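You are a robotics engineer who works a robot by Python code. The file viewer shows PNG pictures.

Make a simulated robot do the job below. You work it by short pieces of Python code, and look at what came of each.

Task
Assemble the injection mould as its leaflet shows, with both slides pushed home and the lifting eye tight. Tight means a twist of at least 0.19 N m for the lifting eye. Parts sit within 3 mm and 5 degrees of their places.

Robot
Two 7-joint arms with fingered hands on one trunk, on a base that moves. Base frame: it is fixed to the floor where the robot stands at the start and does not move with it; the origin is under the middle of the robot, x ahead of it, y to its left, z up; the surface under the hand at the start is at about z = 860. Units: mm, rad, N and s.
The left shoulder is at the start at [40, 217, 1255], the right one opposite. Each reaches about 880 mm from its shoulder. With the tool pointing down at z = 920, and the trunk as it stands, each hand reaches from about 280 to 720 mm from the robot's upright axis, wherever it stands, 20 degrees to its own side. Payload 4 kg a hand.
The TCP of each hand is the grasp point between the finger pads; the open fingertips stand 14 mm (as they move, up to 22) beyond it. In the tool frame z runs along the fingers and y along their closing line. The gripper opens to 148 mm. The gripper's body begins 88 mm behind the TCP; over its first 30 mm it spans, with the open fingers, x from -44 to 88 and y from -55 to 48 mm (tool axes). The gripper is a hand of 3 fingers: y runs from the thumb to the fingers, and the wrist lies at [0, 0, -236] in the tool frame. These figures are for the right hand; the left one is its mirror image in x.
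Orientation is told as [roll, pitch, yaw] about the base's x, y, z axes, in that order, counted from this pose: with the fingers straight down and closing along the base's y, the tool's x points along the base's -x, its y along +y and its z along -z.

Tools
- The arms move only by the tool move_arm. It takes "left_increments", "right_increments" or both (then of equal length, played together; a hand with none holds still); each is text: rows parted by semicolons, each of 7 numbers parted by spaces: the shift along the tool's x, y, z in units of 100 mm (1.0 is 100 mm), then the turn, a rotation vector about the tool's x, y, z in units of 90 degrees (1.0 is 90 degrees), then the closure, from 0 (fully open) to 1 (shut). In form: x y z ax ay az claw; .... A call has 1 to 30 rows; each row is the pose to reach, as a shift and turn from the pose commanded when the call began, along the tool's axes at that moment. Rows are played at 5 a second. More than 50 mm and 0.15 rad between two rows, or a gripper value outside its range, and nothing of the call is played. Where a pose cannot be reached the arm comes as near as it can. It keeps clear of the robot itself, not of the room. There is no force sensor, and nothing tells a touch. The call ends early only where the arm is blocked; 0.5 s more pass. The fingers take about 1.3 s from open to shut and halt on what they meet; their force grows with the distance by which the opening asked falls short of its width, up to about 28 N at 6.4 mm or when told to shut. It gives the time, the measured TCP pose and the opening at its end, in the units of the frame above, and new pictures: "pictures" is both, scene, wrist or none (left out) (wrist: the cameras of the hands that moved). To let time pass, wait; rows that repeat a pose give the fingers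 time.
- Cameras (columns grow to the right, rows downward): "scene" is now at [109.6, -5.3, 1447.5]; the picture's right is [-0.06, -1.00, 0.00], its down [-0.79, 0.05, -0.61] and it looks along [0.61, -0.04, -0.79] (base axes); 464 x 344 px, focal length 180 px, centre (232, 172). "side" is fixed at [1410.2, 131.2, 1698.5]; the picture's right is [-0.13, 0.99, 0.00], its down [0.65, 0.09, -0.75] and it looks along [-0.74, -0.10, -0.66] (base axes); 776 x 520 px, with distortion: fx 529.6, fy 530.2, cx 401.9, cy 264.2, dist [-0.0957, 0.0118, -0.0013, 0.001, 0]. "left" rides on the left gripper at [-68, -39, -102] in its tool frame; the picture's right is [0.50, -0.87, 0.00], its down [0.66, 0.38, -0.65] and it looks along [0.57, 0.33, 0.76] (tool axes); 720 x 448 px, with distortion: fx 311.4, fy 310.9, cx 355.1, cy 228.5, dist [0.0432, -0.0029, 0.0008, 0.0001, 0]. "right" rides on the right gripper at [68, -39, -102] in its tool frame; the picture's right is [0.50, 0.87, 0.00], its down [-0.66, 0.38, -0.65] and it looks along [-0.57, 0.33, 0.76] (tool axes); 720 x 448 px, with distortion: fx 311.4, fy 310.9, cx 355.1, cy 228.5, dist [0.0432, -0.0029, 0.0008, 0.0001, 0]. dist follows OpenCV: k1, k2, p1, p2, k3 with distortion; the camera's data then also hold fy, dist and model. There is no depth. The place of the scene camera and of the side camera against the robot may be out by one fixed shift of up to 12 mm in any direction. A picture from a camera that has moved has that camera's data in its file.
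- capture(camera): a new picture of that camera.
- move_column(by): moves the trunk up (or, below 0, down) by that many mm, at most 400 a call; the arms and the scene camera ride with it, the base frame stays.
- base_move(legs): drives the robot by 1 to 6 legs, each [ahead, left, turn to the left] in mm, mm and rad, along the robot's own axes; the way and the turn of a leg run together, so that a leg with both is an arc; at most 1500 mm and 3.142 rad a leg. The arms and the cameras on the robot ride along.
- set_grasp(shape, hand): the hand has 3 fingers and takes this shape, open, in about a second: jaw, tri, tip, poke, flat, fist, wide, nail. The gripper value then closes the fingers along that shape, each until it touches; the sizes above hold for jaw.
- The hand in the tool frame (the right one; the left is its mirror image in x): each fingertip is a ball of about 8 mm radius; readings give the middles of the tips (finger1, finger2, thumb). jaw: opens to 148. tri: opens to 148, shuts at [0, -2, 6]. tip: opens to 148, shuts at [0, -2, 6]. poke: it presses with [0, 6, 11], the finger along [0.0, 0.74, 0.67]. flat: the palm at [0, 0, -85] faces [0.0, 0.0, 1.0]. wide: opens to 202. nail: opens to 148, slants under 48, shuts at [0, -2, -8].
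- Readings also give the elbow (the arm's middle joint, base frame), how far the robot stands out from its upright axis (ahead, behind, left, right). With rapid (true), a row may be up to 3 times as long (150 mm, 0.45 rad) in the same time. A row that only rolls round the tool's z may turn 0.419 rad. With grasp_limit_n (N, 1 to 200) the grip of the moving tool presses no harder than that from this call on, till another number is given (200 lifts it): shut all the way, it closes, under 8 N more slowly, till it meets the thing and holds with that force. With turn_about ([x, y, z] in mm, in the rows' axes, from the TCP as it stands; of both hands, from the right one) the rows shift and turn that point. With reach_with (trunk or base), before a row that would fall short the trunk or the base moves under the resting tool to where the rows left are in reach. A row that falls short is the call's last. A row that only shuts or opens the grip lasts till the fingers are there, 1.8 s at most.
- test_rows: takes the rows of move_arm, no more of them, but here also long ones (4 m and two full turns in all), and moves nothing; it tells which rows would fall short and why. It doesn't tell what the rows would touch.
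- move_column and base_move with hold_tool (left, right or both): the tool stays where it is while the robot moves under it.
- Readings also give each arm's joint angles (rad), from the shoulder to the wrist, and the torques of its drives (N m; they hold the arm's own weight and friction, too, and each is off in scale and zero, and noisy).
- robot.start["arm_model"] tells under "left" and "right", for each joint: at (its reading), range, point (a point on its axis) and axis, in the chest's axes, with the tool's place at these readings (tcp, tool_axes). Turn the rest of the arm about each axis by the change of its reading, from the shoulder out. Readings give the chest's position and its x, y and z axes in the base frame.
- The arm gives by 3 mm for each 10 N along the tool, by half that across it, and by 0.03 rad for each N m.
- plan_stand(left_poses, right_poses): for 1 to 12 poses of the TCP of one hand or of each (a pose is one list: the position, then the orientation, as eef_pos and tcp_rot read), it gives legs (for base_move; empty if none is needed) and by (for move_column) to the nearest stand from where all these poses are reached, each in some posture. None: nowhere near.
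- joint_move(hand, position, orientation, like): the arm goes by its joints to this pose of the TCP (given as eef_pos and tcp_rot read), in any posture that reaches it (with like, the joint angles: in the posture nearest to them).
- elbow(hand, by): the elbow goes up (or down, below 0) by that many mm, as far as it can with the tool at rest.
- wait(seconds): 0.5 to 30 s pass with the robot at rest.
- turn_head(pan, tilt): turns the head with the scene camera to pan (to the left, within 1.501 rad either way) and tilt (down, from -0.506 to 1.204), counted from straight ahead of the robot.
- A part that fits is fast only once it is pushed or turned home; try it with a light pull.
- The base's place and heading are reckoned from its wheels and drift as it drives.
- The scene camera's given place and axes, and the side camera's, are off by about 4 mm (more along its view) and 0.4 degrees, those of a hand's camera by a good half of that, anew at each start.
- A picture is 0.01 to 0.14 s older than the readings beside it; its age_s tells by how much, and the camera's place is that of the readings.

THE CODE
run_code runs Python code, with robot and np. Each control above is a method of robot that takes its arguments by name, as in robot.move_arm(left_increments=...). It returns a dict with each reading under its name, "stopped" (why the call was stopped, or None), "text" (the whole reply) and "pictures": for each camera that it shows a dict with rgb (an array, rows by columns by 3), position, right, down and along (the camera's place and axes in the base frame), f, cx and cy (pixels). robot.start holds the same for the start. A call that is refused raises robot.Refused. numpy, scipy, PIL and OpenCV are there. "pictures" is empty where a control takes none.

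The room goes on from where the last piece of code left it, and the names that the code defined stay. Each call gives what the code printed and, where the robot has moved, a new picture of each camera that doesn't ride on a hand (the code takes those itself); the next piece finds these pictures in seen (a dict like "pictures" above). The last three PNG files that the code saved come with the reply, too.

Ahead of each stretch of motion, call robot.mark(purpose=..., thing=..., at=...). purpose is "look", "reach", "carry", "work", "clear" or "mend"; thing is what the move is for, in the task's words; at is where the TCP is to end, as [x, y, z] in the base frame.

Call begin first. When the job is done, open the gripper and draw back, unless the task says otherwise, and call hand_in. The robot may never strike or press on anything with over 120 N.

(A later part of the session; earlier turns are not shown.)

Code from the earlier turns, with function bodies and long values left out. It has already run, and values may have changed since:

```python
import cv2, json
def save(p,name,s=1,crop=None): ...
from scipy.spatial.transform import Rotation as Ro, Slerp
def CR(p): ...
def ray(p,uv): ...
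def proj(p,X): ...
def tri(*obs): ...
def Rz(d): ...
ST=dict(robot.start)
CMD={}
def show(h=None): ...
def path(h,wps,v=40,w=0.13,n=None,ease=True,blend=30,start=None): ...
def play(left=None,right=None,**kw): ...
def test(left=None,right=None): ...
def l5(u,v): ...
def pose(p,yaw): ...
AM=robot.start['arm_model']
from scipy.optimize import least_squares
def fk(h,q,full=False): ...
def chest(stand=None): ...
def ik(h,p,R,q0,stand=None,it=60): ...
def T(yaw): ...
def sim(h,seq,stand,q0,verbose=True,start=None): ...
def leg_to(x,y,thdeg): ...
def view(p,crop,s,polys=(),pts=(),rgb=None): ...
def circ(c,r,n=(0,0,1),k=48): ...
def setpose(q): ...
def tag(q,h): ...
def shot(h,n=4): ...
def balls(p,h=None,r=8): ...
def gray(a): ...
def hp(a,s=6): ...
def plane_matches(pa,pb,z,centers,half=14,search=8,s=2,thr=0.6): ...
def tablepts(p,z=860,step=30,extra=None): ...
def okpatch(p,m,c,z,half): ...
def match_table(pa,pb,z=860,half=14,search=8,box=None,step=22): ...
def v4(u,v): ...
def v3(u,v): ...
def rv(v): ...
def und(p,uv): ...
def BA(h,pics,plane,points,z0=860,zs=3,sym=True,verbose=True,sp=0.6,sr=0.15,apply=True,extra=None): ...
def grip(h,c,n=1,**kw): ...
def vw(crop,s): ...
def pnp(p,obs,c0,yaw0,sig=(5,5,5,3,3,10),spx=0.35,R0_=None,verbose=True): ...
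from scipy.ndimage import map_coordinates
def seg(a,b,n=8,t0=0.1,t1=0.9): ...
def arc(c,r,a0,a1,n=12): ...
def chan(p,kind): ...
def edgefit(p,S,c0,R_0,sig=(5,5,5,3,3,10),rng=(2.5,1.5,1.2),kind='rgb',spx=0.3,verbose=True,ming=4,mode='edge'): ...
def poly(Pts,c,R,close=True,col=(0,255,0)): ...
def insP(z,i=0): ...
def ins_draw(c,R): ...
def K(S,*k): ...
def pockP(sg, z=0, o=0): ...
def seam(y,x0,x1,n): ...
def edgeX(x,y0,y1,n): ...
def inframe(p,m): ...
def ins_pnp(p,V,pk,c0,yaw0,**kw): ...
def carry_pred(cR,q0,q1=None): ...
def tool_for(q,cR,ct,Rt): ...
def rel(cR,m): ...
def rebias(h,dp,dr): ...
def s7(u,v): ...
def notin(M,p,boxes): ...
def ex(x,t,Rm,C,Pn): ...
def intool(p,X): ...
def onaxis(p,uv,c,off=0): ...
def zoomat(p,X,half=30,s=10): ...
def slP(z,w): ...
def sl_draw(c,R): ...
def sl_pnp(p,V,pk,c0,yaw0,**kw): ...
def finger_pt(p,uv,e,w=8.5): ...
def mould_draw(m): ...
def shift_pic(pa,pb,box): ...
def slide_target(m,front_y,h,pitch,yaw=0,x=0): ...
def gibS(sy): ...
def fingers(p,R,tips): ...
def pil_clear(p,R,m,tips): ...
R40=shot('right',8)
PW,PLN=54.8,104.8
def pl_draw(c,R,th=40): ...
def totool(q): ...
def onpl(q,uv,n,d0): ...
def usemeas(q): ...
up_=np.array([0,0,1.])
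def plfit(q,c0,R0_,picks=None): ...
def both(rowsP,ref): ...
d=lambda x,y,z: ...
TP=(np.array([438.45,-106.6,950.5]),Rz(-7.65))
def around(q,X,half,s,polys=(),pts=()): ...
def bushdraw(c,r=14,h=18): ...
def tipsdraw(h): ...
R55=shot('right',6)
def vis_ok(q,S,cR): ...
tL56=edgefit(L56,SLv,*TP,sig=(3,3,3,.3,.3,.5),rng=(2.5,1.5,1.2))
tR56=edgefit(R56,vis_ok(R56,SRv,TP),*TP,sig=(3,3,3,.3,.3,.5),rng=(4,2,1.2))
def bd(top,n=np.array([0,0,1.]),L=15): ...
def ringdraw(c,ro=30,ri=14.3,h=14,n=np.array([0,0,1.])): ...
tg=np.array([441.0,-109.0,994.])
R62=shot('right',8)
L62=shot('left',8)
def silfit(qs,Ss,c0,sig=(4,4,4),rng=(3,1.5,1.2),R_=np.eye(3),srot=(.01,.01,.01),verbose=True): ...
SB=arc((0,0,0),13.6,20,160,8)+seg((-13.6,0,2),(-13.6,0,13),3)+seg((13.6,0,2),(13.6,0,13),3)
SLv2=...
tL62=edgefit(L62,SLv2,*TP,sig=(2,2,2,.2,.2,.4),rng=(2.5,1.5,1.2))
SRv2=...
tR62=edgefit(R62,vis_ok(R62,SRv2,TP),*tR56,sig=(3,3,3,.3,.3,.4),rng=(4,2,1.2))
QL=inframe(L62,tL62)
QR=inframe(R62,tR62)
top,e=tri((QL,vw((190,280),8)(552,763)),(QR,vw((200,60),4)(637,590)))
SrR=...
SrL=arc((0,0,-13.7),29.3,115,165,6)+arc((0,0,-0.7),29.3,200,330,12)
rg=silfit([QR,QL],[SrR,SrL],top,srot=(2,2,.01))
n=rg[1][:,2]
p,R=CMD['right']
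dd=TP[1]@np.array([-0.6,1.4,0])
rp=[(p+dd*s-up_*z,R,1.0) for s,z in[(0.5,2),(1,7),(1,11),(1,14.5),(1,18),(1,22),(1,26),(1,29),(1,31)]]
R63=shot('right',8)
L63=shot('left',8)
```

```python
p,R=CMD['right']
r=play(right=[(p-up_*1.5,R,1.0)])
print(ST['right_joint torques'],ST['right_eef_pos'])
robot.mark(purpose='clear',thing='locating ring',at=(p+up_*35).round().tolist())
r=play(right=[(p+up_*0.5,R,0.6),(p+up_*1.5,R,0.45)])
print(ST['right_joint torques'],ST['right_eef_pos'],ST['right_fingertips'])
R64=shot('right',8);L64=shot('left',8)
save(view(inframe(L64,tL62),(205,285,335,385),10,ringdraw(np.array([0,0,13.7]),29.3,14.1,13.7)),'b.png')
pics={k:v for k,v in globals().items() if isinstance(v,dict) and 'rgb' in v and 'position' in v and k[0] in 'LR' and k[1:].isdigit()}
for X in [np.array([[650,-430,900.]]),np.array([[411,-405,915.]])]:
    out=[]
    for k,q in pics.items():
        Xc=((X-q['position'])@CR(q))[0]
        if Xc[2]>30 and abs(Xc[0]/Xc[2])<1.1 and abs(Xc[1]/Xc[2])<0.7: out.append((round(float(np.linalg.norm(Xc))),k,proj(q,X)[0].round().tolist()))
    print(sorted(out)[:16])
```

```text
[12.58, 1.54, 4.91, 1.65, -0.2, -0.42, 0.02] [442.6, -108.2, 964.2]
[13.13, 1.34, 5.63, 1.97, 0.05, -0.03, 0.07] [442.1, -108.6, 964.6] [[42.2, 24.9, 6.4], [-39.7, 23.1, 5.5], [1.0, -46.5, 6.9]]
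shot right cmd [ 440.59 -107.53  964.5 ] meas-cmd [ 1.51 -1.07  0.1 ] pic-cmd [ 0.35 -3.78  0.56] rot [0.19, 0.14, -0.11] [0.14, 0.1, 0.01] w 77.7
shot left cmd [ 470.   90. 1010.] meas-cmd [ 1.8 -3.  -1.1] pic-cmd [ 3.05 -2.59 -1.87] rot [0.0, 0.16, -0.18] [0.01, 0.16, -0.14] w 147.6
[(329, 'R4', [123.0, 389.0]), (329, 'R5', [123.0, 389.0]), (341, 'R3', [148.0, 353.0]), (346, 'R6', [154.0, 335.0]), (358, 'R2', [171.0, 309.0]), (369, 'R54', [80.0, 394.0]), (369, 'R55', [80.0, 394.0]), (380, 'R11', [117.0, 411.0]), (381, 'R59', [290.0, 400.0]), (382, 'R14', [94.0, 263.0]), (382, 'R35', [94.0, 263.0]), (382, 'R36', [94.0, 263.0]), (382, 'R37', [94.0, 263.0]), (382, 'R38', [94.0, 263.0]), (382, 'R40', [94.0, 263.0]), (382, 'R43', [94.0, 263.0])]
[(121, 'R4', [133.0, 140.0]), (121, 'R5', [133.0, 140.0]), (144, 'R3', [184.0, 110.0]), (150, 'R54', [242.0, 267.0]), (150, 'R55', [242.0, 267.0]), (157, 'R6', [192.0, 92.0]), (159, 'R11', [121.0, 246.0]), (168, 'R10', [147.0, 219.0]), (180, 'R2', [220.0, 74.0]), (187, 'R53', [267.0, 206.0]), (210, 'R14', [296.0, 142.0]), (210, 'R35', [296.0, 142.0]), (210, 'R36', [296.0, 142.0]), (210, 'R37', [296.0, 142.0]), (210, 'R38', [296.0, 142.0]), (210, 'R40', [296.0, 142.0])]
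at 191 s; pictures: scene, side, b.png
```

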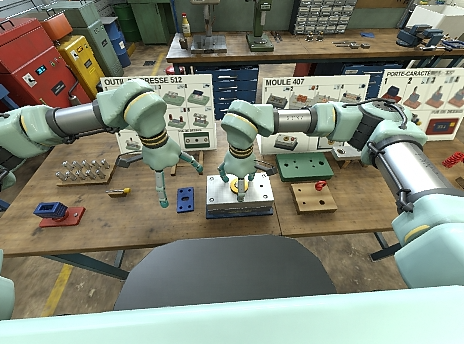

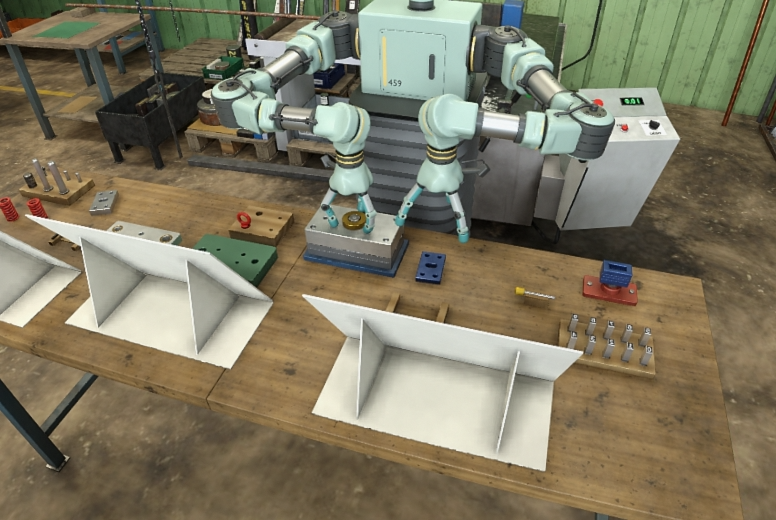

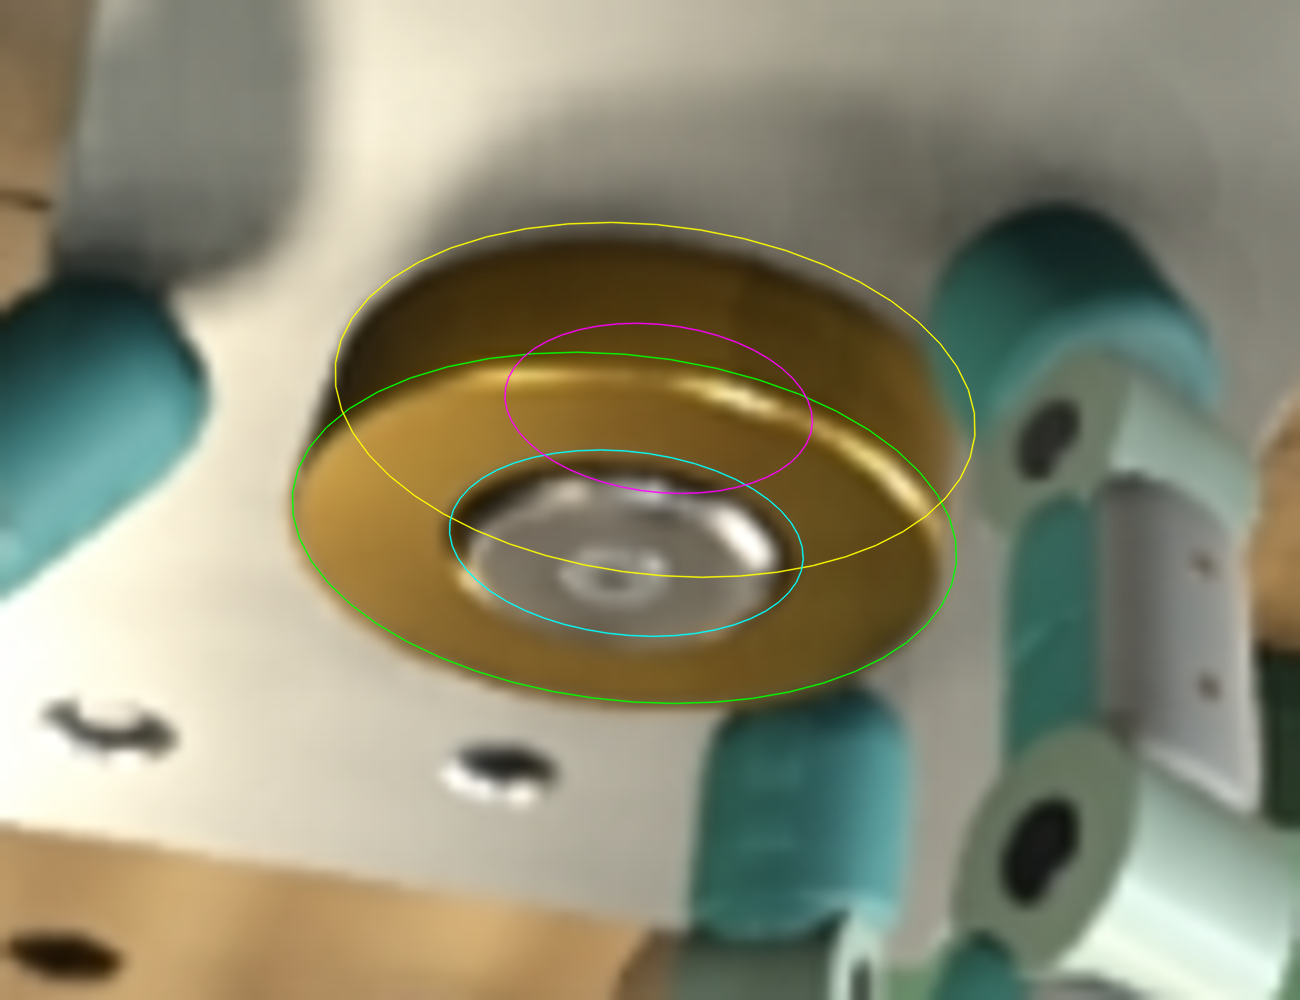

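```python
E0=np.array([411,-405,912.])
ims=[];crs={}
for k,half in[('R4',85),('R3',75),('R11',70),('R40',55),('L34',40),('L53',28)]:
    q=pics[k];im,cr=around(q,E0,half,480/(2*half));ims.append(cv2.resize(im,(480,480)));crs[k]=cr
save(np.vstack([np.hstack(ims[:3]),np.hstack(ims[3:])]),'a.png');print(crs)
# leaflet, straightened
A0=np.array([637,-268,860.]);A1=np.array([592,-698,860.]);ex=(A1-A0)/np.linalg.norm(A1-A0);nb=np.array([-ex[1],ex[0],0]);ez=nb*0.494+np.array([0,0,0.869])
def flat(q,u0,u1,v0,v1,s=4):
    uu,vv=np.meshgrid(np.arange(u0,u1,1/s),np.arange(v1,v0,-1/s));X=A0+uu[...,None]*ex+vv[...,None]*ez
    uv=proj(q,X.reshape(-1,3)).reshape(*uu.shape,2).astype(np.float32);return cv2.remap(q['rgb'],uv[...,0],uv[...,1],cv2.INTER_CUBIC)
save(np.vstack([np.hstack([flat(pics[k],-10,340,0,130,2) for k in ks]) for ks in(('R4','R3'),('R2','R6'),('R59','R40'))]),'b.png')
```

```text
{'R4': (53, 50, 223, 220), 'R3': (111, 32, 261, 182), 'R11': (54, 171, 194, 311), 'R40': (241, 85, 351, 195), 'L34': (354, 306, 434, 386), 'L53': (213, 376, 269, 432)}
at 191 s; pictures: a.png, b.png
```

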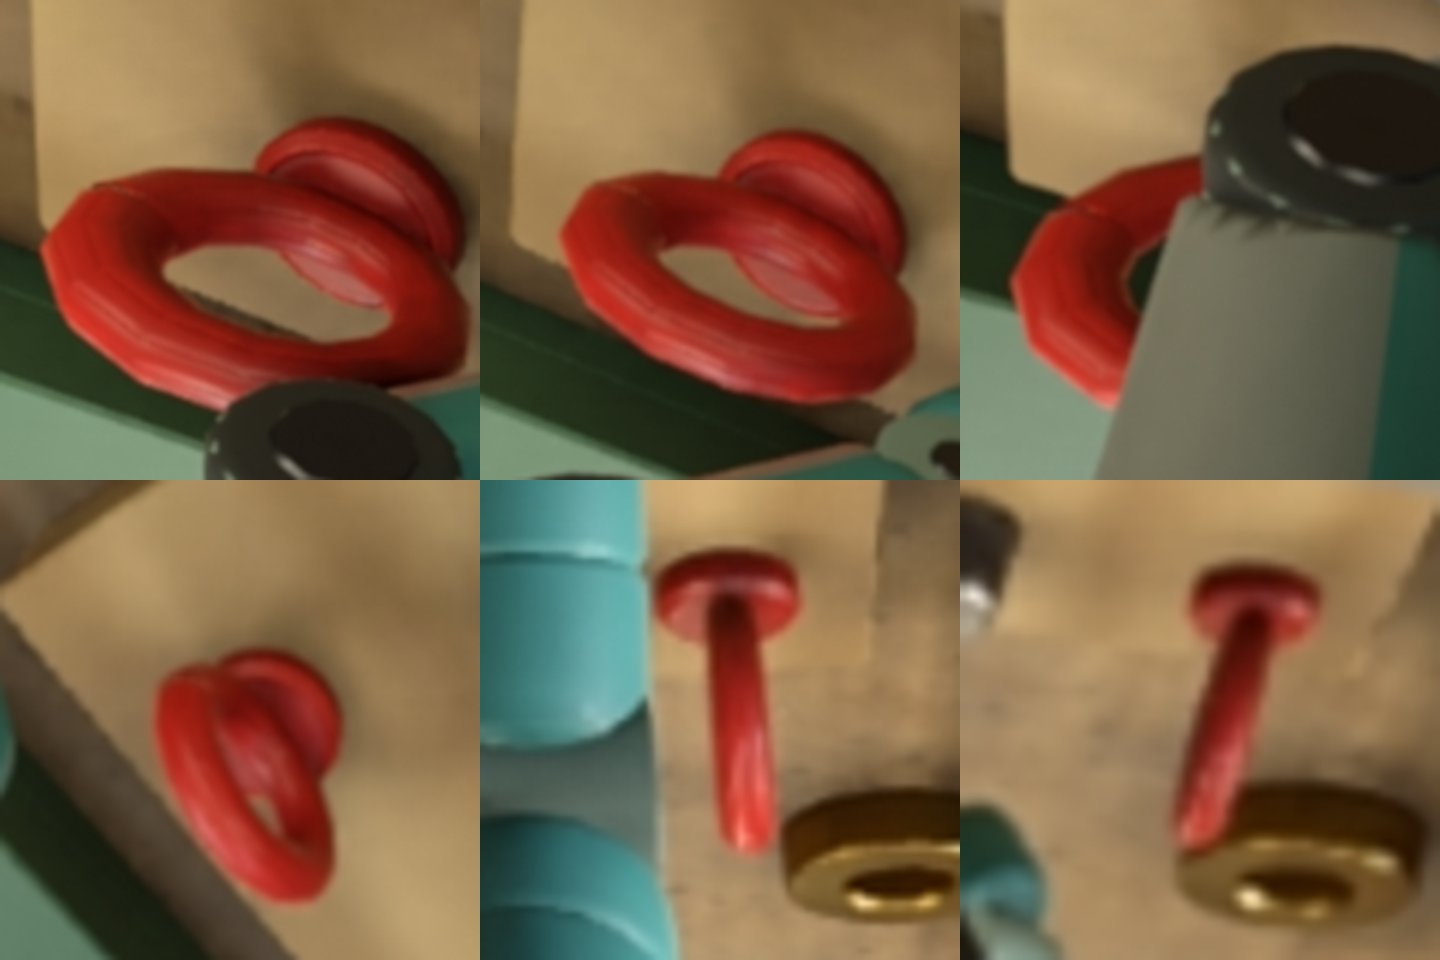

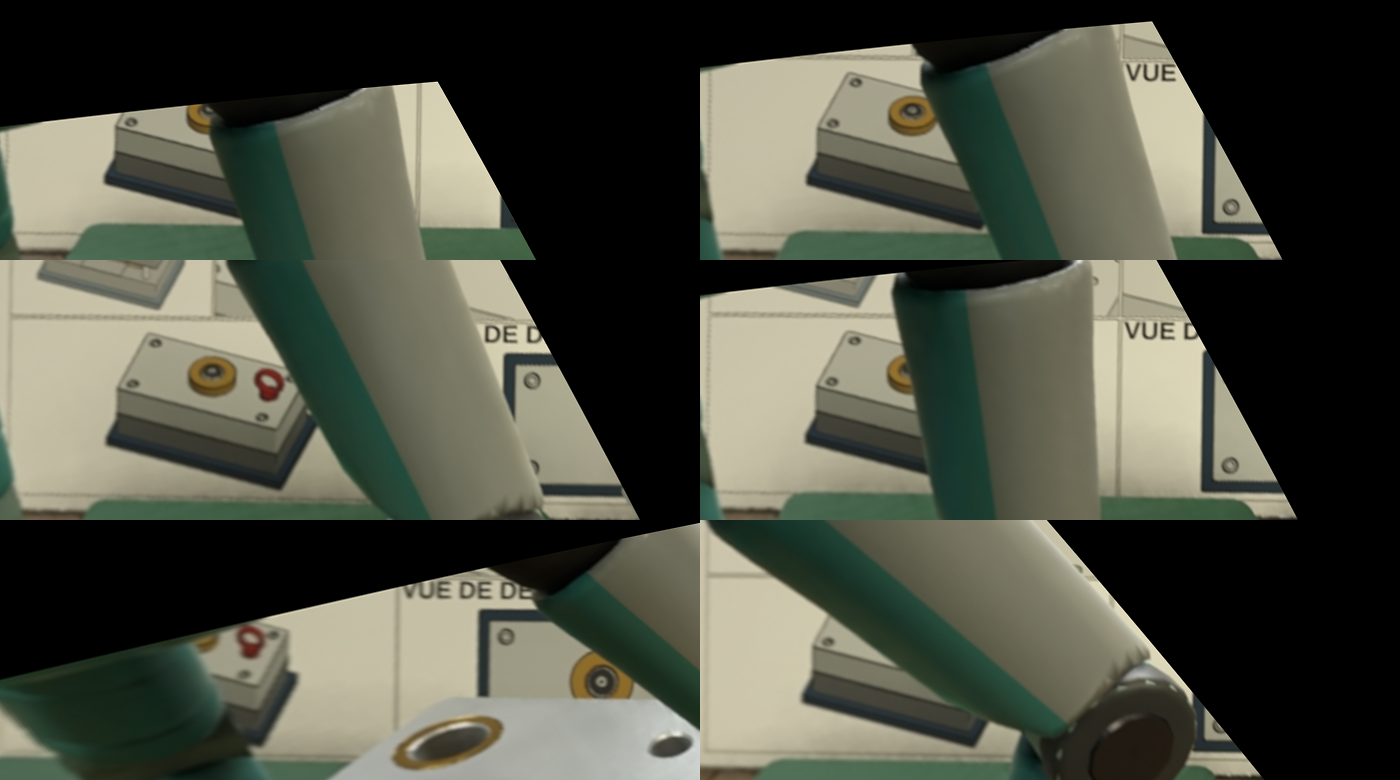

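```python
def redcont(q,X,half,thr=None,step=3):
    u,v=proj(q,np.array([X]))[0];x0,y0=max(int(u-half),0),max(int(v-half),0);x1,y1=min(int(u+half),q['rgb'].shape[1]),min(int(v+half),q['rgb'].shape[0])
    a=q['rgb'][y0:y1,x0:x1].astype(np.float32);a=cv2.resize(a,None,fx=4,fy=4,interpolation=cv2.INTER_CUBIC)
    red=(a[...,0]-a[...,1])/(a[...,0]+a[...,1]+20)
    m=(red>(thr or 0.30)).astype(np.uint8);m=cv2.morphologyEx(m,cv2.MORPH_CLOSE,np.ones((3,3),np.uint8))
    cs,_=cv2.findContours(m,cv2.RETR_LIST,cv2.CHAIN_APPROX_NONE);P=np.concatenate([c[::step*4,0,:] for c in cs if len(c)>60]).astype(float)
    ok=(P[:,0]>3)&(P[:,1]>3)&(P[:,0]<a.shape[1]-4)&(P[:,1]<a.shape[0]-4)
    return (P[ok]+0.5)/4-0.5+[x0,y0]
EY=dict(Rm=16.,a=4.,zc=24.,rc=11.5,hc=5.)
def eye_sd(Y,E):
    """Y: points in the eye's frame (origin: middle of the collar's underside; ring in the yz plane)"""
    t=np.hypot(np.hypot(Y[...,1],Y[...,2]-E['zc'])-E['Rm'],Y[...,0])-E['a']
    dr=np.hypot(Y[...,0],Y[...,1])-E['rc']+0.8;dz=np.abs(Y[...,2]-E['hc']/2)-E['hc']/2+0.8
    c=np.minimum(np.maximum(dr,dz),0)+np.hypot(np.maximum(dr,0),np.maximum(dz,0))-0.8
    return np.minimum(t,c)
def raysd(O,D,c,R,E):
    o=(O-c)@R;dd=D@R;t0=((np.array([0,0,20.])-o)*dd).sum(1);ts=t0[:,None]+np.linspace(-32,32,161)
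    return eye_sd(o[:,None,:]+ts[...,None]*dd[:,None,:],E).min(1)
def rays(q,P):
    rs=[ray(q,u) for u in P];return np.array([r[0] for r in rs]),np.array([r[1]/np.linalg.norm(r[1]) for r in rs])
ks=[('R4',90),('R3',80),('R40',50),('R54',75),('R55',75),('L34',36),('L53',24),('L62',24)]
pics['L62']=L62
RY=[rays(pics[k],redcont(pics[k],E0,h,step=3 if k[0]=='R' else 1)) for k,h in ks]
def f(x):
    E=dict(Rm=x[4],a=x[5],zc=x[6],rc=x[7],hc=x[8]);out=[]
    for i,(O,D) in enumerate(RY): out.append(raysd(O+x[9+3*i:12+3*i],D,x[:3],Rz(x[3]),E)/0.25)
    e=np.concatenate(out);return np.r_[e/np.sqrt(1+(e/2)**2)**0.75,x[9:]/0.35,(x[2]-890.5)/0.5]
x0=np.r_[411,-405,890.5,-7,16,4,24,11.5,5,np.zeros(3*len(ks))]
s=least_squares(f,x0);x=s.x;print(x[:9]);print(x[9:].reshape(-1,3))
EY=dict(Rm=x[4],a=x[5],zc=x[6],rc=x[7],hc=x[8]);EC=(x[:3].copy(),Rz(x[3]))
def eye_draw(c,R,E=None,stud=0):
    E=E or EY;n=R[:,0];z=R[:,2]
    out=[(circ(c+z*E['zc'],E['Rm']+E['a'],n),(0,255,0)),(circ(c+z*E['zc'],E['Rm']-E['a'],n),(0,255,0)),(circ(c,E['rc'],z),(255,255,0)),(circ(c+z*E['hc'],E['rc'],z),(255,255,0))]
    if stud: out.append((circ(c-z*stud,5,z),(0,255,255)))
    return out
ims=[]
for i,(k,half) in enumerate(ks[:3]+ks[4:7]):
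    j=[a for a,b in ks].index(k);q=pics[k];im,cr=around(q,E0,half,480/(2*half),eye_draw(EC[0]-x[9+3*j:12+3*j],EC[1]));ims.append(cv2.resize(im,(480,480)))
save(np.vstack([np.hstack(ims[:3]),np.hstack(ims[3:])]),'a.png')
```

```text
[ 414.15 -399.01  892.31   -6.61   14.53    3.94   22.79   11.55    4.69]
[[ 0.97  0.63 -0.11]
 [ 1.32  0.98 -1.03]
 [-1.49 -0.35 -0.95]
 [-0.74  0.02 -0.75]
 [-1.37 -0.28 -0.76]
 [-0.11 -0.41  0.73]
 [ 0.46 -0.4   1.08]
 [ 0.97 -0.2   0.91]]
at 191 s; pictures: a.png
```

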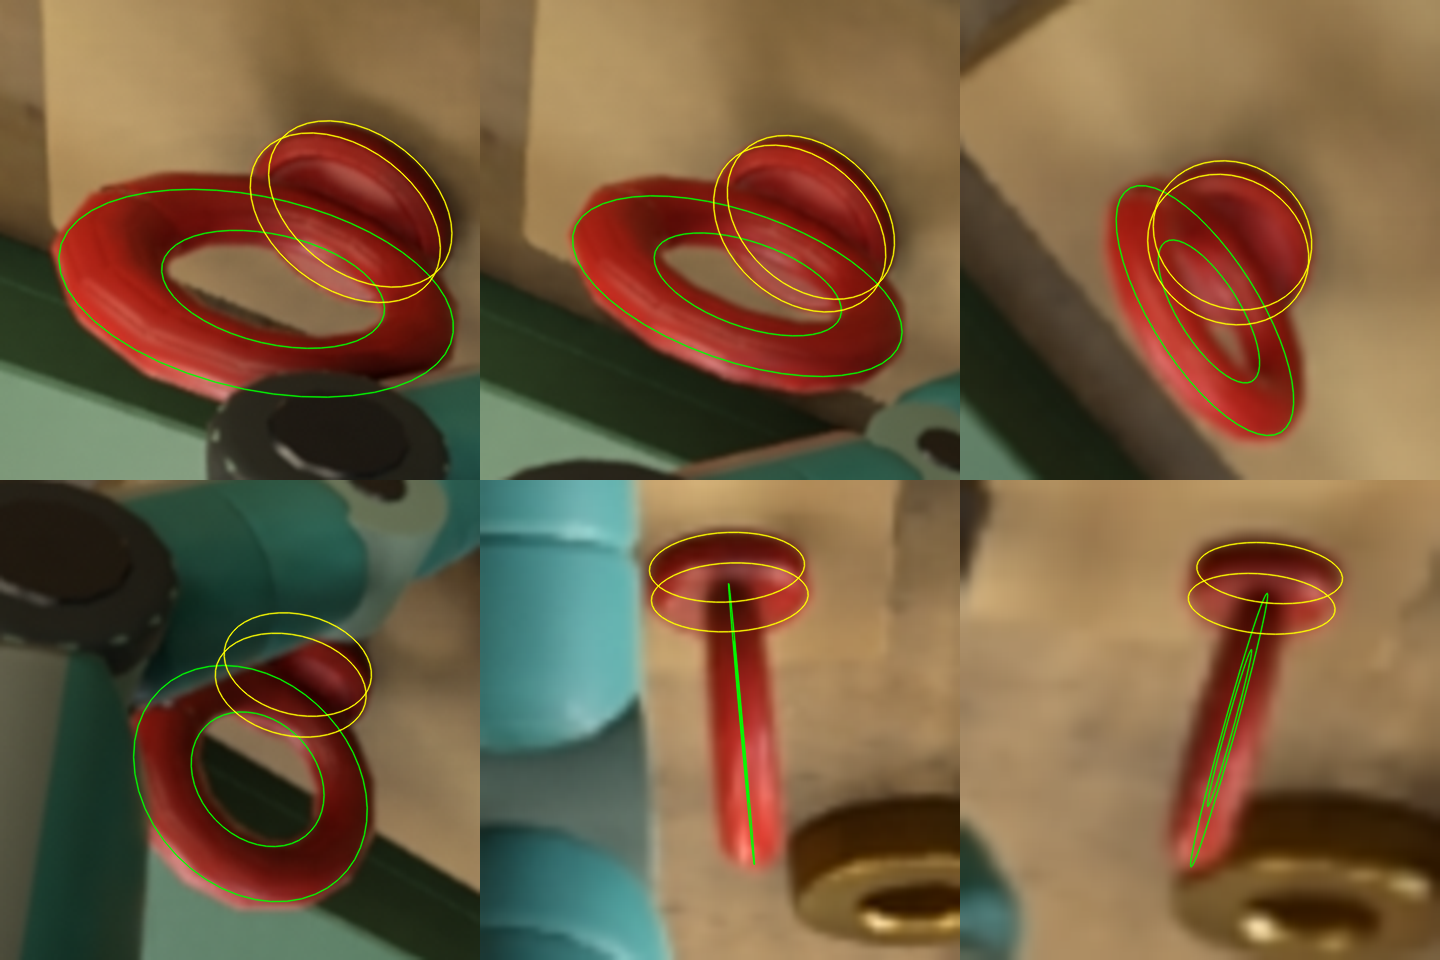

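```python
p,R=CMD['right']
EA=np.array([414.6,-398.9,891.8]);EYaw=-6.6
gE=EA+Rz(EYaw)@np.array([0,-14.0,22.8+6]);print(gE)
rp=[(p+up_*4,R,0.45),(p+up_*14,R,0.45)]+path('right',[(p+up_*34+[0,-6,0],T(30),0.45),(np.array([420,-330,995.]),T(140),0.42),(gE+up_*42,T(173.4),0.40)],v=30,w=0.142,blend=20,start=(p+up_*14,R,0.45))
print(len(rp),np.array([x[0] for x in rp[:6]]))
test(right=rp+[(gE,T(173.4),0.4),(gE+up_*90,T(190),0.4),(np.array([428.5,-180.5,1010]),T(285),0.4),(np.array([440,-180.5,980]),T(285),0.4)])
```

```text
[ 412.99 -412.81  920.6 ]
23 [[ 440.59 -107.53  968.5 ]
 [ 440.59 -107.53  978.5 ]
 [ 440.59 -109.6   985.4 ]
 [ 440.34 -115.7   996.73]
 [ 438.99 -130.38  998.23]
 [ 437.51 -145.89  997.98]]
right hand would fall short: row 27 (row 27: joint 5, 7 at its end (1 is at the shoulder); short by 22.0 mm and 0.035 rad; another posture of the arm reaches the last pose; with reach_with the robot looks for a place from which the rows are in reach)
right fingertips at the last pose, as now bent (base frame): [[454.0, -135.0, 974.0], [474.0, -215.0, 974.0], [396.0, -194.0, 974.0]]
at 191 s; pictures: scene, side
```

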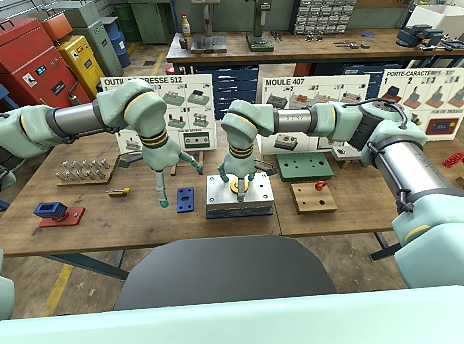

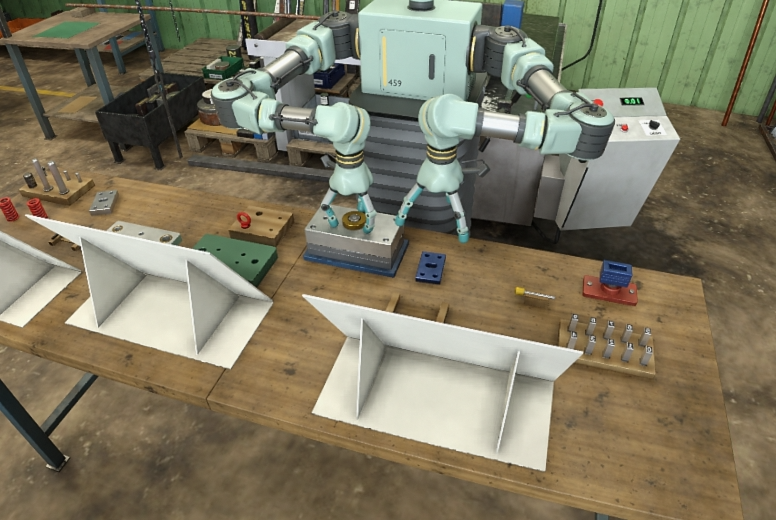

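```python
print(AM['right']['range'])
H0=TP[0]+TP[1]@np.array([0,-74.6,0]);print(H0)
def tcp_at(ax,yaw,z,off=14.0): return np.array([ax[0],ax[1],z])+Rz(yaw+90)@np.array([off,0,0])
for yw in(265,275,282):
    print(yw);test(right=rp[::3]+[rp[-1],(gE,T(173.4),0.4),(gE+up_*90,T(190),0.4),(tcp_at(H0,yw,1010),T(yw),0.4),(tcp_at(H0,yw,985),T(yw),0.4)]+[(tcp_at(H0,y,983),T(y),0.4) for y in range(yw-40,-20,-40)]+[(tcp_at(H0,-25,983),T(-25),0.4),(tcp_at(H0,-35,983),T(-35),0.4),(tcp_at(H0,-45,983),T(-45),0.4)])
```

```text
[[-1.15192, 2.96706], [-0.40143, 2.56563], [-2.56563, 2.56563], [0.03491, 2.51327], [-2.86234, 2.86234], [-2.86234, 2.86234], [-3.00197, 3.00197]]
[ 428.52 -180.54  950.5 ]
265
right hand would fall short: row 12, 13, 14, 15 (row 12: joint 5, 7 at its end (1 is at the shoulder); short by 16.0 mm and 0.314 rad; another posture of the arm reaches the last pose; with reach_with the robot looks for a place from which the rows are in reach)
right fingertips at the last pose, as now bent (base frame): [[428.0, -125.0, 977.0], [484.0, -184.0, 977.0], [406.0, -205.0, 977.0]]
275
right hand would fall short: row 12, 13, 14, 15 (row 12: joint 5, 7 at its end (1 is at the shoulder); short by 9.0 mm and 0.157 rad; another posture of the arm reaches the last pose; with reach_with the robot looks for a place from which the rows are in reach)
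right fingertips at the last pose, as now bent (base frame): [[428.0, -125.0, 977.0], [484.0, -184.0, 977.0], [406.0, -205.0, 977.0]]
282
right hand would fall short: row 12, 13, 14, 15, 16 (row 12: joint 5, 7 at its end (1 is at the shoulder); short by 4.0 mm and 0.052 rad; another posture of the arm reaches the last pose; with reach_with the robot looks for a place from which the rows are in reach)
right fingertips at the last pose, as now bent (base frame): [[428.0, -125.0, 977.0], [484.0, -184.0, 977.0], [406.0, -205.0, 977.0]]
at 191 s; pictures: scene, side
```

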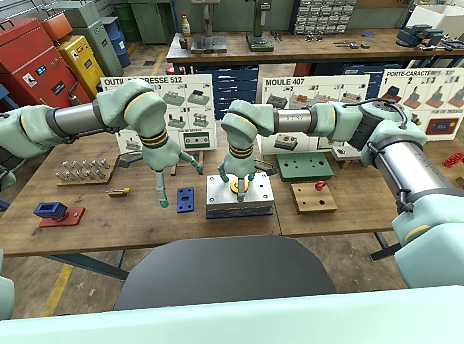

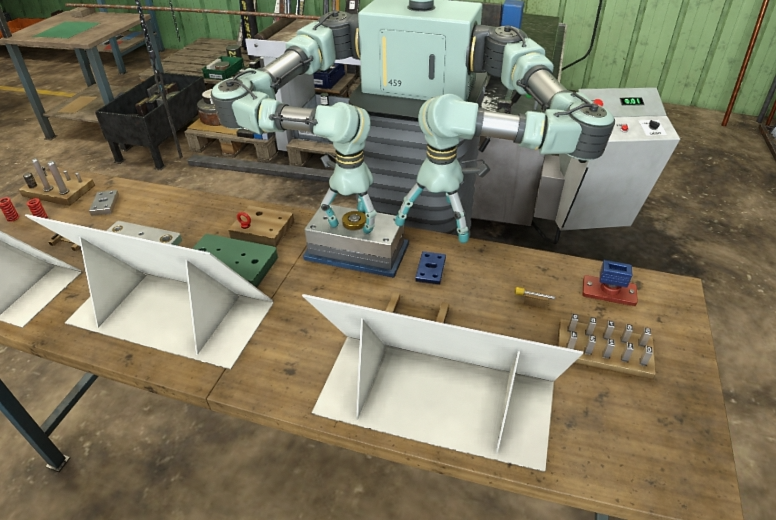

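```python
def rows(h,poses,base=None):
    pc,Rc=base if base else CMD[h]; out=[];prev=np.zeros(3)
    for p,R,c in poses:
        d=Rc.T@(p-pc)/100; a=Ro.from_matrix(Rc.T@R).as_rotvec();n=np.linalg.norm(a)
        if n>1e-9:
            a=min([a/n*(n+2*np.pi*k) for k in(-1,0,1)],key=lambda b:np.linalg.norm(b-prev))
        prev=a
        out.append(' '.join('%.5f'%x for x in [*d,*(a/(np.pi/2)),min(1,max(0,c))]))
    return '; '.join(out)
for yw in(275,285,295):
    print(yw);test(right=rp[::3]+[rp[-1],(gE,T(173.4),0.4),(gE+up_*90,T(190),0.4),(tcp_at(H0,yw,1010),T(yw),0.4),(tcp_at(H0,yw,985),T(yw),0.4)]+[(tcp_at(H0,y,983),T(y),0.4) for y in range(yw-40,-20,-40)]+[(tcp_at(H0,-25,983),T(-25),0.4),(tcp_at(H0,-35,983),T(-35),0.4),(tcp_at(H0,-45,983),T(-45),0.4)])
```

```text
275
every row is in reach
right fingertips at the last pose, as now bent (base frame): [[428.0, -125.0, 977.0], [484.0, -184.0, 977.0], [406.0, -205.0, 977.0]]
285
every row is in reach
right fingertips at the last pose, as now bent (base frame): [[428.0, -125.0, 977.0], [484.0, -184.0, 977.0], [406.0, -205.0, 977.0]]
295
every row is in reach
right fingertips at the last pose, as now bent (base frame): [[428.0, -125.0, 977.0], [484.0, -184.0, 977.0], [406.0, -205.0, 977.0]]
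at 191 s; pictures: scene, side
```

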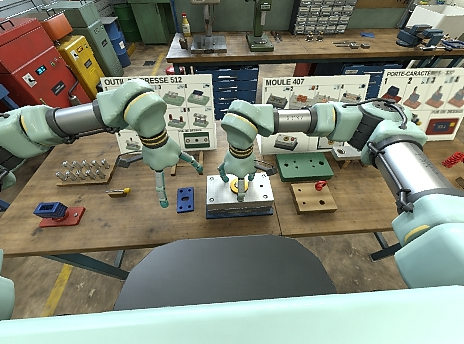

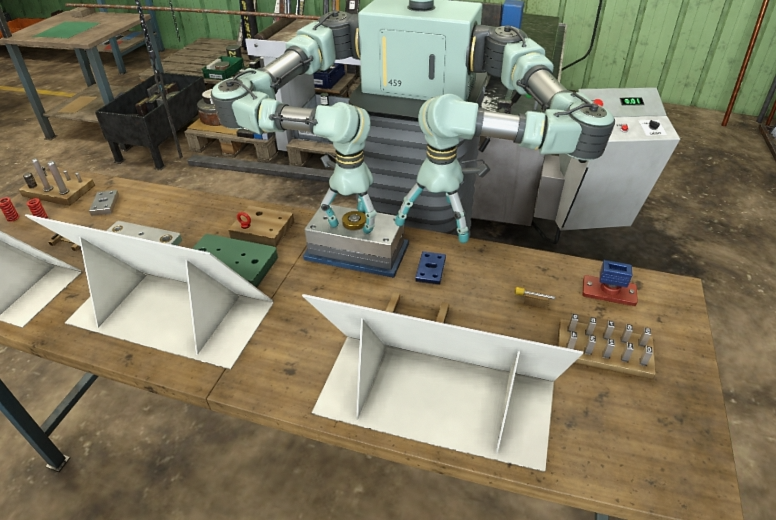

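```python
robot.mark(purpose='reach',thing='lifting eye',at=gE.round().tolist())
r=play(right=rp)
show()
R65=shot('right',8);L65=shot('left',8)
save(view(R65,(0,0,720,448),2,eye_draw(EA,Rz(EYaw))),'a.png');save(view(L65,(190,280,350,440),7,eye_draw(EA,Rz(EYaw))),'b.png')
```

```text
left pos [ 472.3   85.7 1009.3] rpy [0.11, -0.11, 134.82] w 147.6 cmd-meas [-2.3  4.3  0.7] q [1.46, 0.66, -1.44, 2.07, -2.31, 2.05, 1.63] elb [430.6, 364.6, 1223.4]
right pos [ 413.3 -416.   963.3] rpy [-0.17, 0.0, 173.38] w 88.3 cmd-meas [-0.31  3.19 -0.7 ] q [1.78, 1.1, -2.02, 1.94, -2.03, 1.53, -1.22] elb [181.8, -561.5, 1281.2]
t 196.3 stopped None base [29.2, -3.9, -0.138] chest [33.2, -6.6, 1250.5]
shot right cmd [ 412.99 -412.81  962.6 ] meas-cmd [ 0.31 -3.19  0.7 ] pic-cmd [ 0.32 -4.28 -1.1 ] rot [0.17, -0.02, -0.02] [0.1, 0.04, 0.03] w 88.3
shot left cmd [ 470.   90. 1010.] meas-cmd [ 2.3 -4.3 -0.7] pic-cmd [ 2.69 -4.12 -1.74] rot [0.0, 0.16, -0.18] [0.05, 0.18, -0.14] w 147.6
at 196 s; pictures: scene, side, a.png, b.png
```

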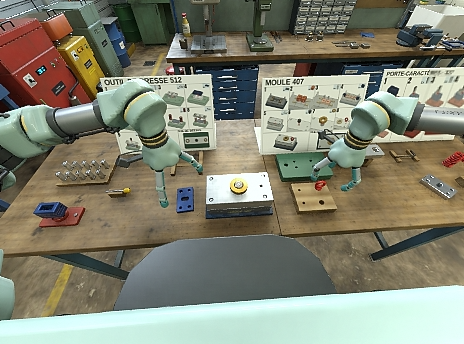

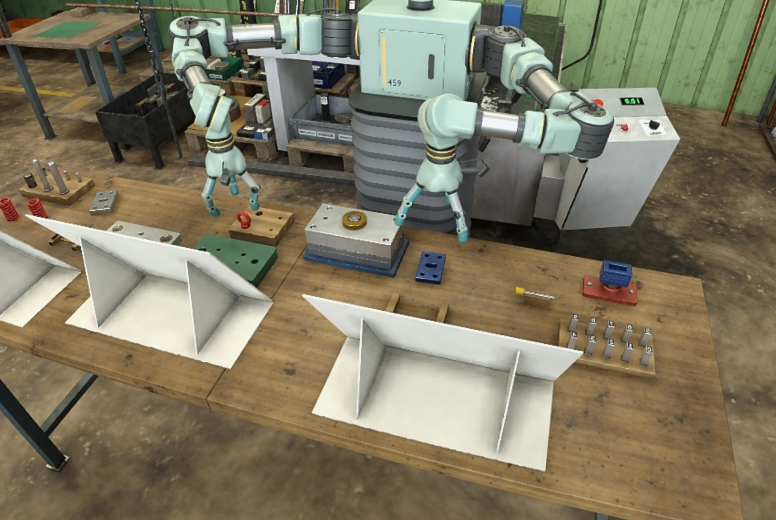

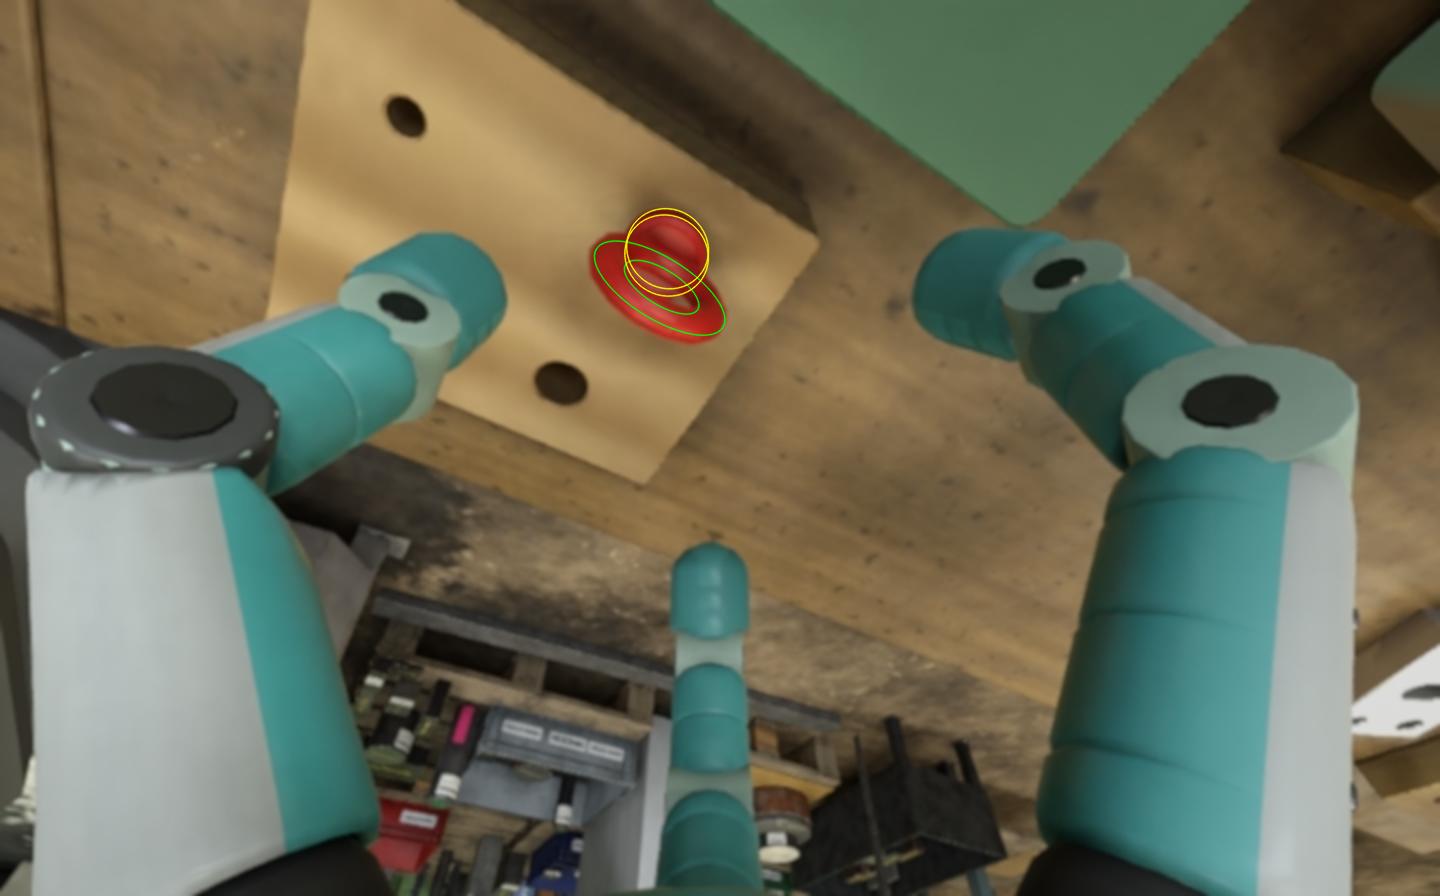

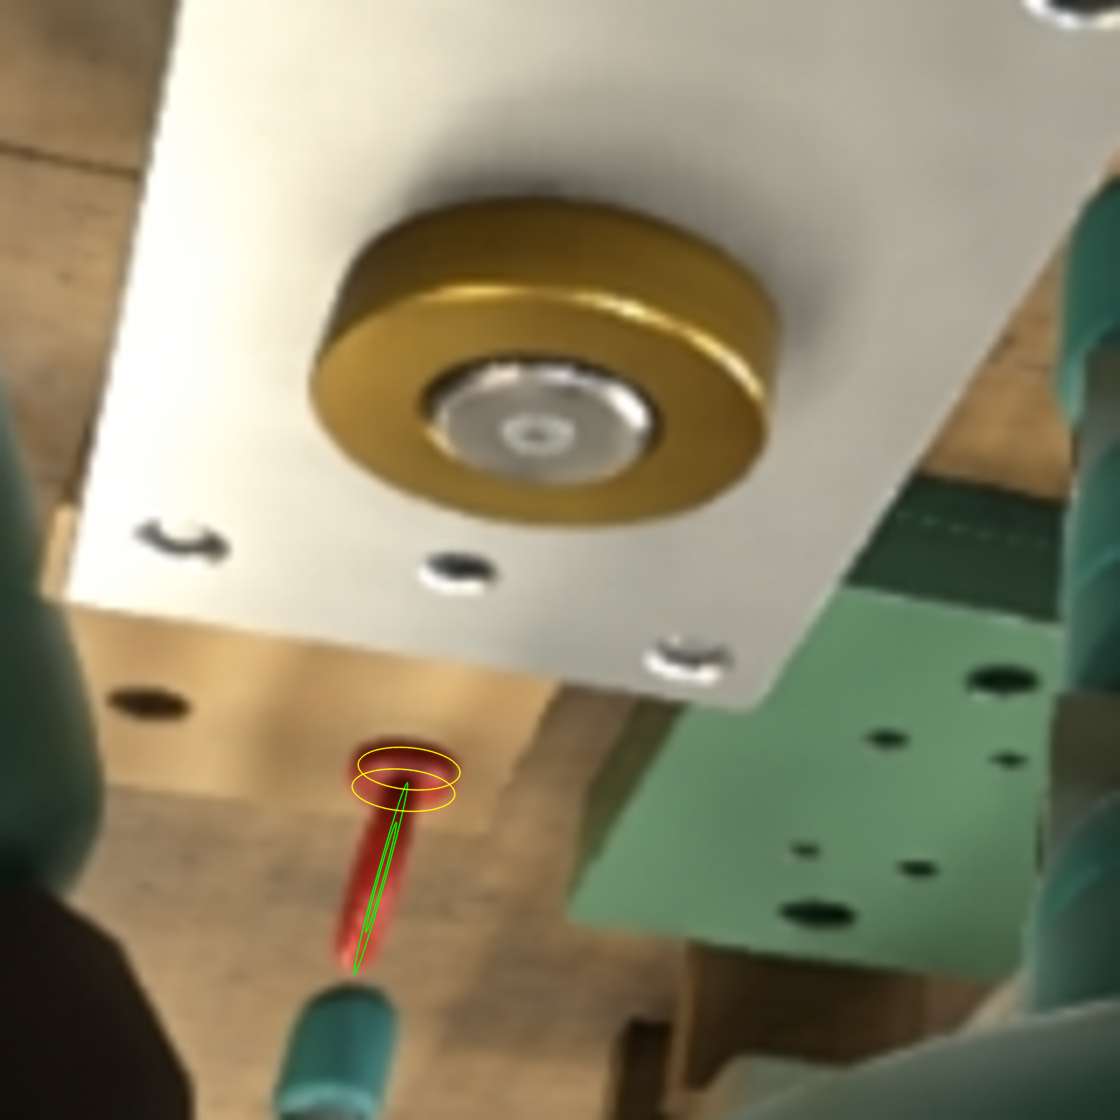

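```python
def eyefit(qs,c0,R0_,sig=(3,3,3,1,1,5),halves=None,masks=None,verbose=True,scale=0.25,gate=None):
    RY=[]
    for i,q in enumerate(qs):
        ctr=c0+R0_[:,2]*18;dist=np.linalg.norm(ctr-q['position']);half=(halves[i] if halves else 34*311/dist*1.25)
        P=redcont(q,ctr,half,step=2 if dist<220 else 1)
        if masks and masks[i] is not None: P=P[masks[i](P)]
        O,D=rays(q,P)
        if gate: k=np.abs(raysd(O,D,c0,R0_,EY))<gate;O,D=O[k],D[k]
        RY.append((O,D,scale*max(dist/170,1)))
    def f(x):
        R=rv(np.radians(x[3:]))@R0_;c=c0+R0_[:,2]*EY['zc']+x[:3]-R[:,2]*EY['zc']
        e=np.concatenate([raysd(O,D,c,R,EY)/sc for O,D,sc in RY]);return np.r_[e/(1+(e/1.5)**2)**0.4,x/np.array(sig)]
    s=least_squares(f,np.zeros(6),diff_step=None,x_scale=1.0);x=s.x;R=rv(np.radians(x[3:]))@R0_;c=c0+R0_[:,2]*EY['zc']+x[:3]-R[:,2]*EY['zc']
    sd=np.sqrt(np.diag(np.linalg.inv(s.jac.T@s.jac)))
    if verbose: print('eye base',c,'ring centre',c+R[:,2]*EY['zc'],'rpy',np.round(Ro.from_matrix(R).as_euler('xyz',degrees=True),2),'sd',sd,'med',[round(float(np.median(np.abs(raysd(O,D,c,R,EY)))),2) for O,D,sc in RY],[len(O) for O,D,sc in RY])
    return c,R
e65=eyefit([R65],EA,Rz(EYaw),sig=(3,3,0.3,.3,.3,3))
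e65b=eyefit([R65,R40,R55,L65],EA,Rz(EYaw),sig=(3,3,3,.3,.3,3))
im,cr=around(R65,EA+[0,0,18],50,10,eye_draw(*e65));save(im,'a.png')
```

```text
eye base [ 414.71 -398.37  892.6 ] ring centre [ 414.45 -398.33  915.39] rpy [-0.01 -0.65 -8.04] sd [0.12 0.06 0.24 0.2  0.17 0.28] med [0.09] [106]
eye base [ 415.2  -398.55  893.62] ring centre [ 415.07 -398.56  916.4 ] rpy [ 0.06 -0.33 -9.13] sd [0.04 0.04 0.05 0.18 0.12 0.22] med [0.23, 0.28, 0.37, 2.1] [106, 85, 182, 77]
at 196 s; pictures: a.png
```

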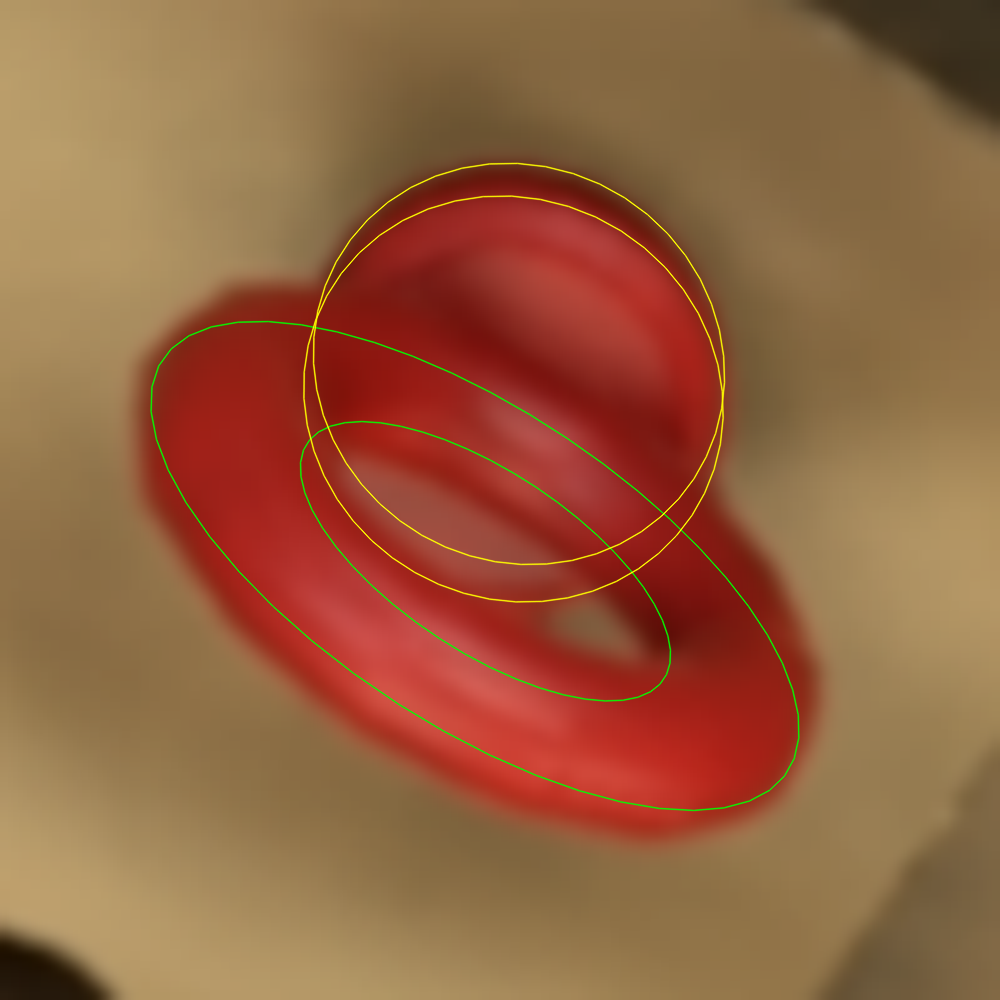

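```python
EC0=np.array([414.6,-398.4,915.5]);EYaw=-7.9
gE=EC0+Rz(EYaw)@np.array([0,-14.2,6]);gRe=T(180+EYaw)
rp=path('right',[(gE+up_*22,gRe,0.45),(gE,gRe,0.47)],v=12,n=5,blend=6)
r=play(right=rp)
show('right');print(ST['right_fingertips'])
R66=shot('right',8);L66=shot('left',8)
e66=eyefit([R66],EC0-up_*22.8,Rz(EYaw),sig=(3,3,1,.3,.3,3))
p,R=CMD['right'];print('ring centre in tool',R.T@(e66[0]+e66[1][:,2]*22.8-p))
save(view(R66,(180,100,540,360),3.8,eye_draw(*e66)),'a.png');save(view(L66,(195,360,305,448),10),'b.png')
```

```text
right pos [ 414.4 -414.2  921. ] rpy [0.06, -0.11, 172.29] w 78.4 cmd-meas [-1.75  1.73  0.5 ] q [1.7, 1.07, -2.06, 1.91, -2.05, 1.42, -1.14] elb [191.6, -555.2, 1263.3]
t 198.4 stopped None base [29.2, -3.9, -0.136] chest [34.1, -6.4, 1250.4]
[[41.8, 24.3, 5.9], [-40.3, 23.4, 5.8], [0.4, -46.9, 5.7]]
shot right cmd [ 412.65 -412.47  921.5 ] meas-cmd [ 1.75 -1.73 -0.5 ] pic-cmd [ 0.95 -3.29  0.21] rot [-0.04, 0.12, 0.19] [0.01, 0.17, 0.22] w 78.4
shot left cmd [ 470.   90. 1010.] meas-cmd [ 2.3 -4.3 -0.7] pic-cmd [ 2.79 -4.12 -1.74] rot [0.0, 0.16, -0.18] [0.05, 0.18, -0.14] w 147.6
eye base [ 414.75 -398.89  894.72] ring centre [ 414.92 -398.92  917.5 ] rpy [ 0.02  0.42 -8.39] sd [0.15 0.05 0.21 0.17 0.15 0.25] med [0.12] [175]
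ring centre in tool [  0.38 -13.73   3.98]
at 198 s; pictures: scene, side, a.png, b.png
```

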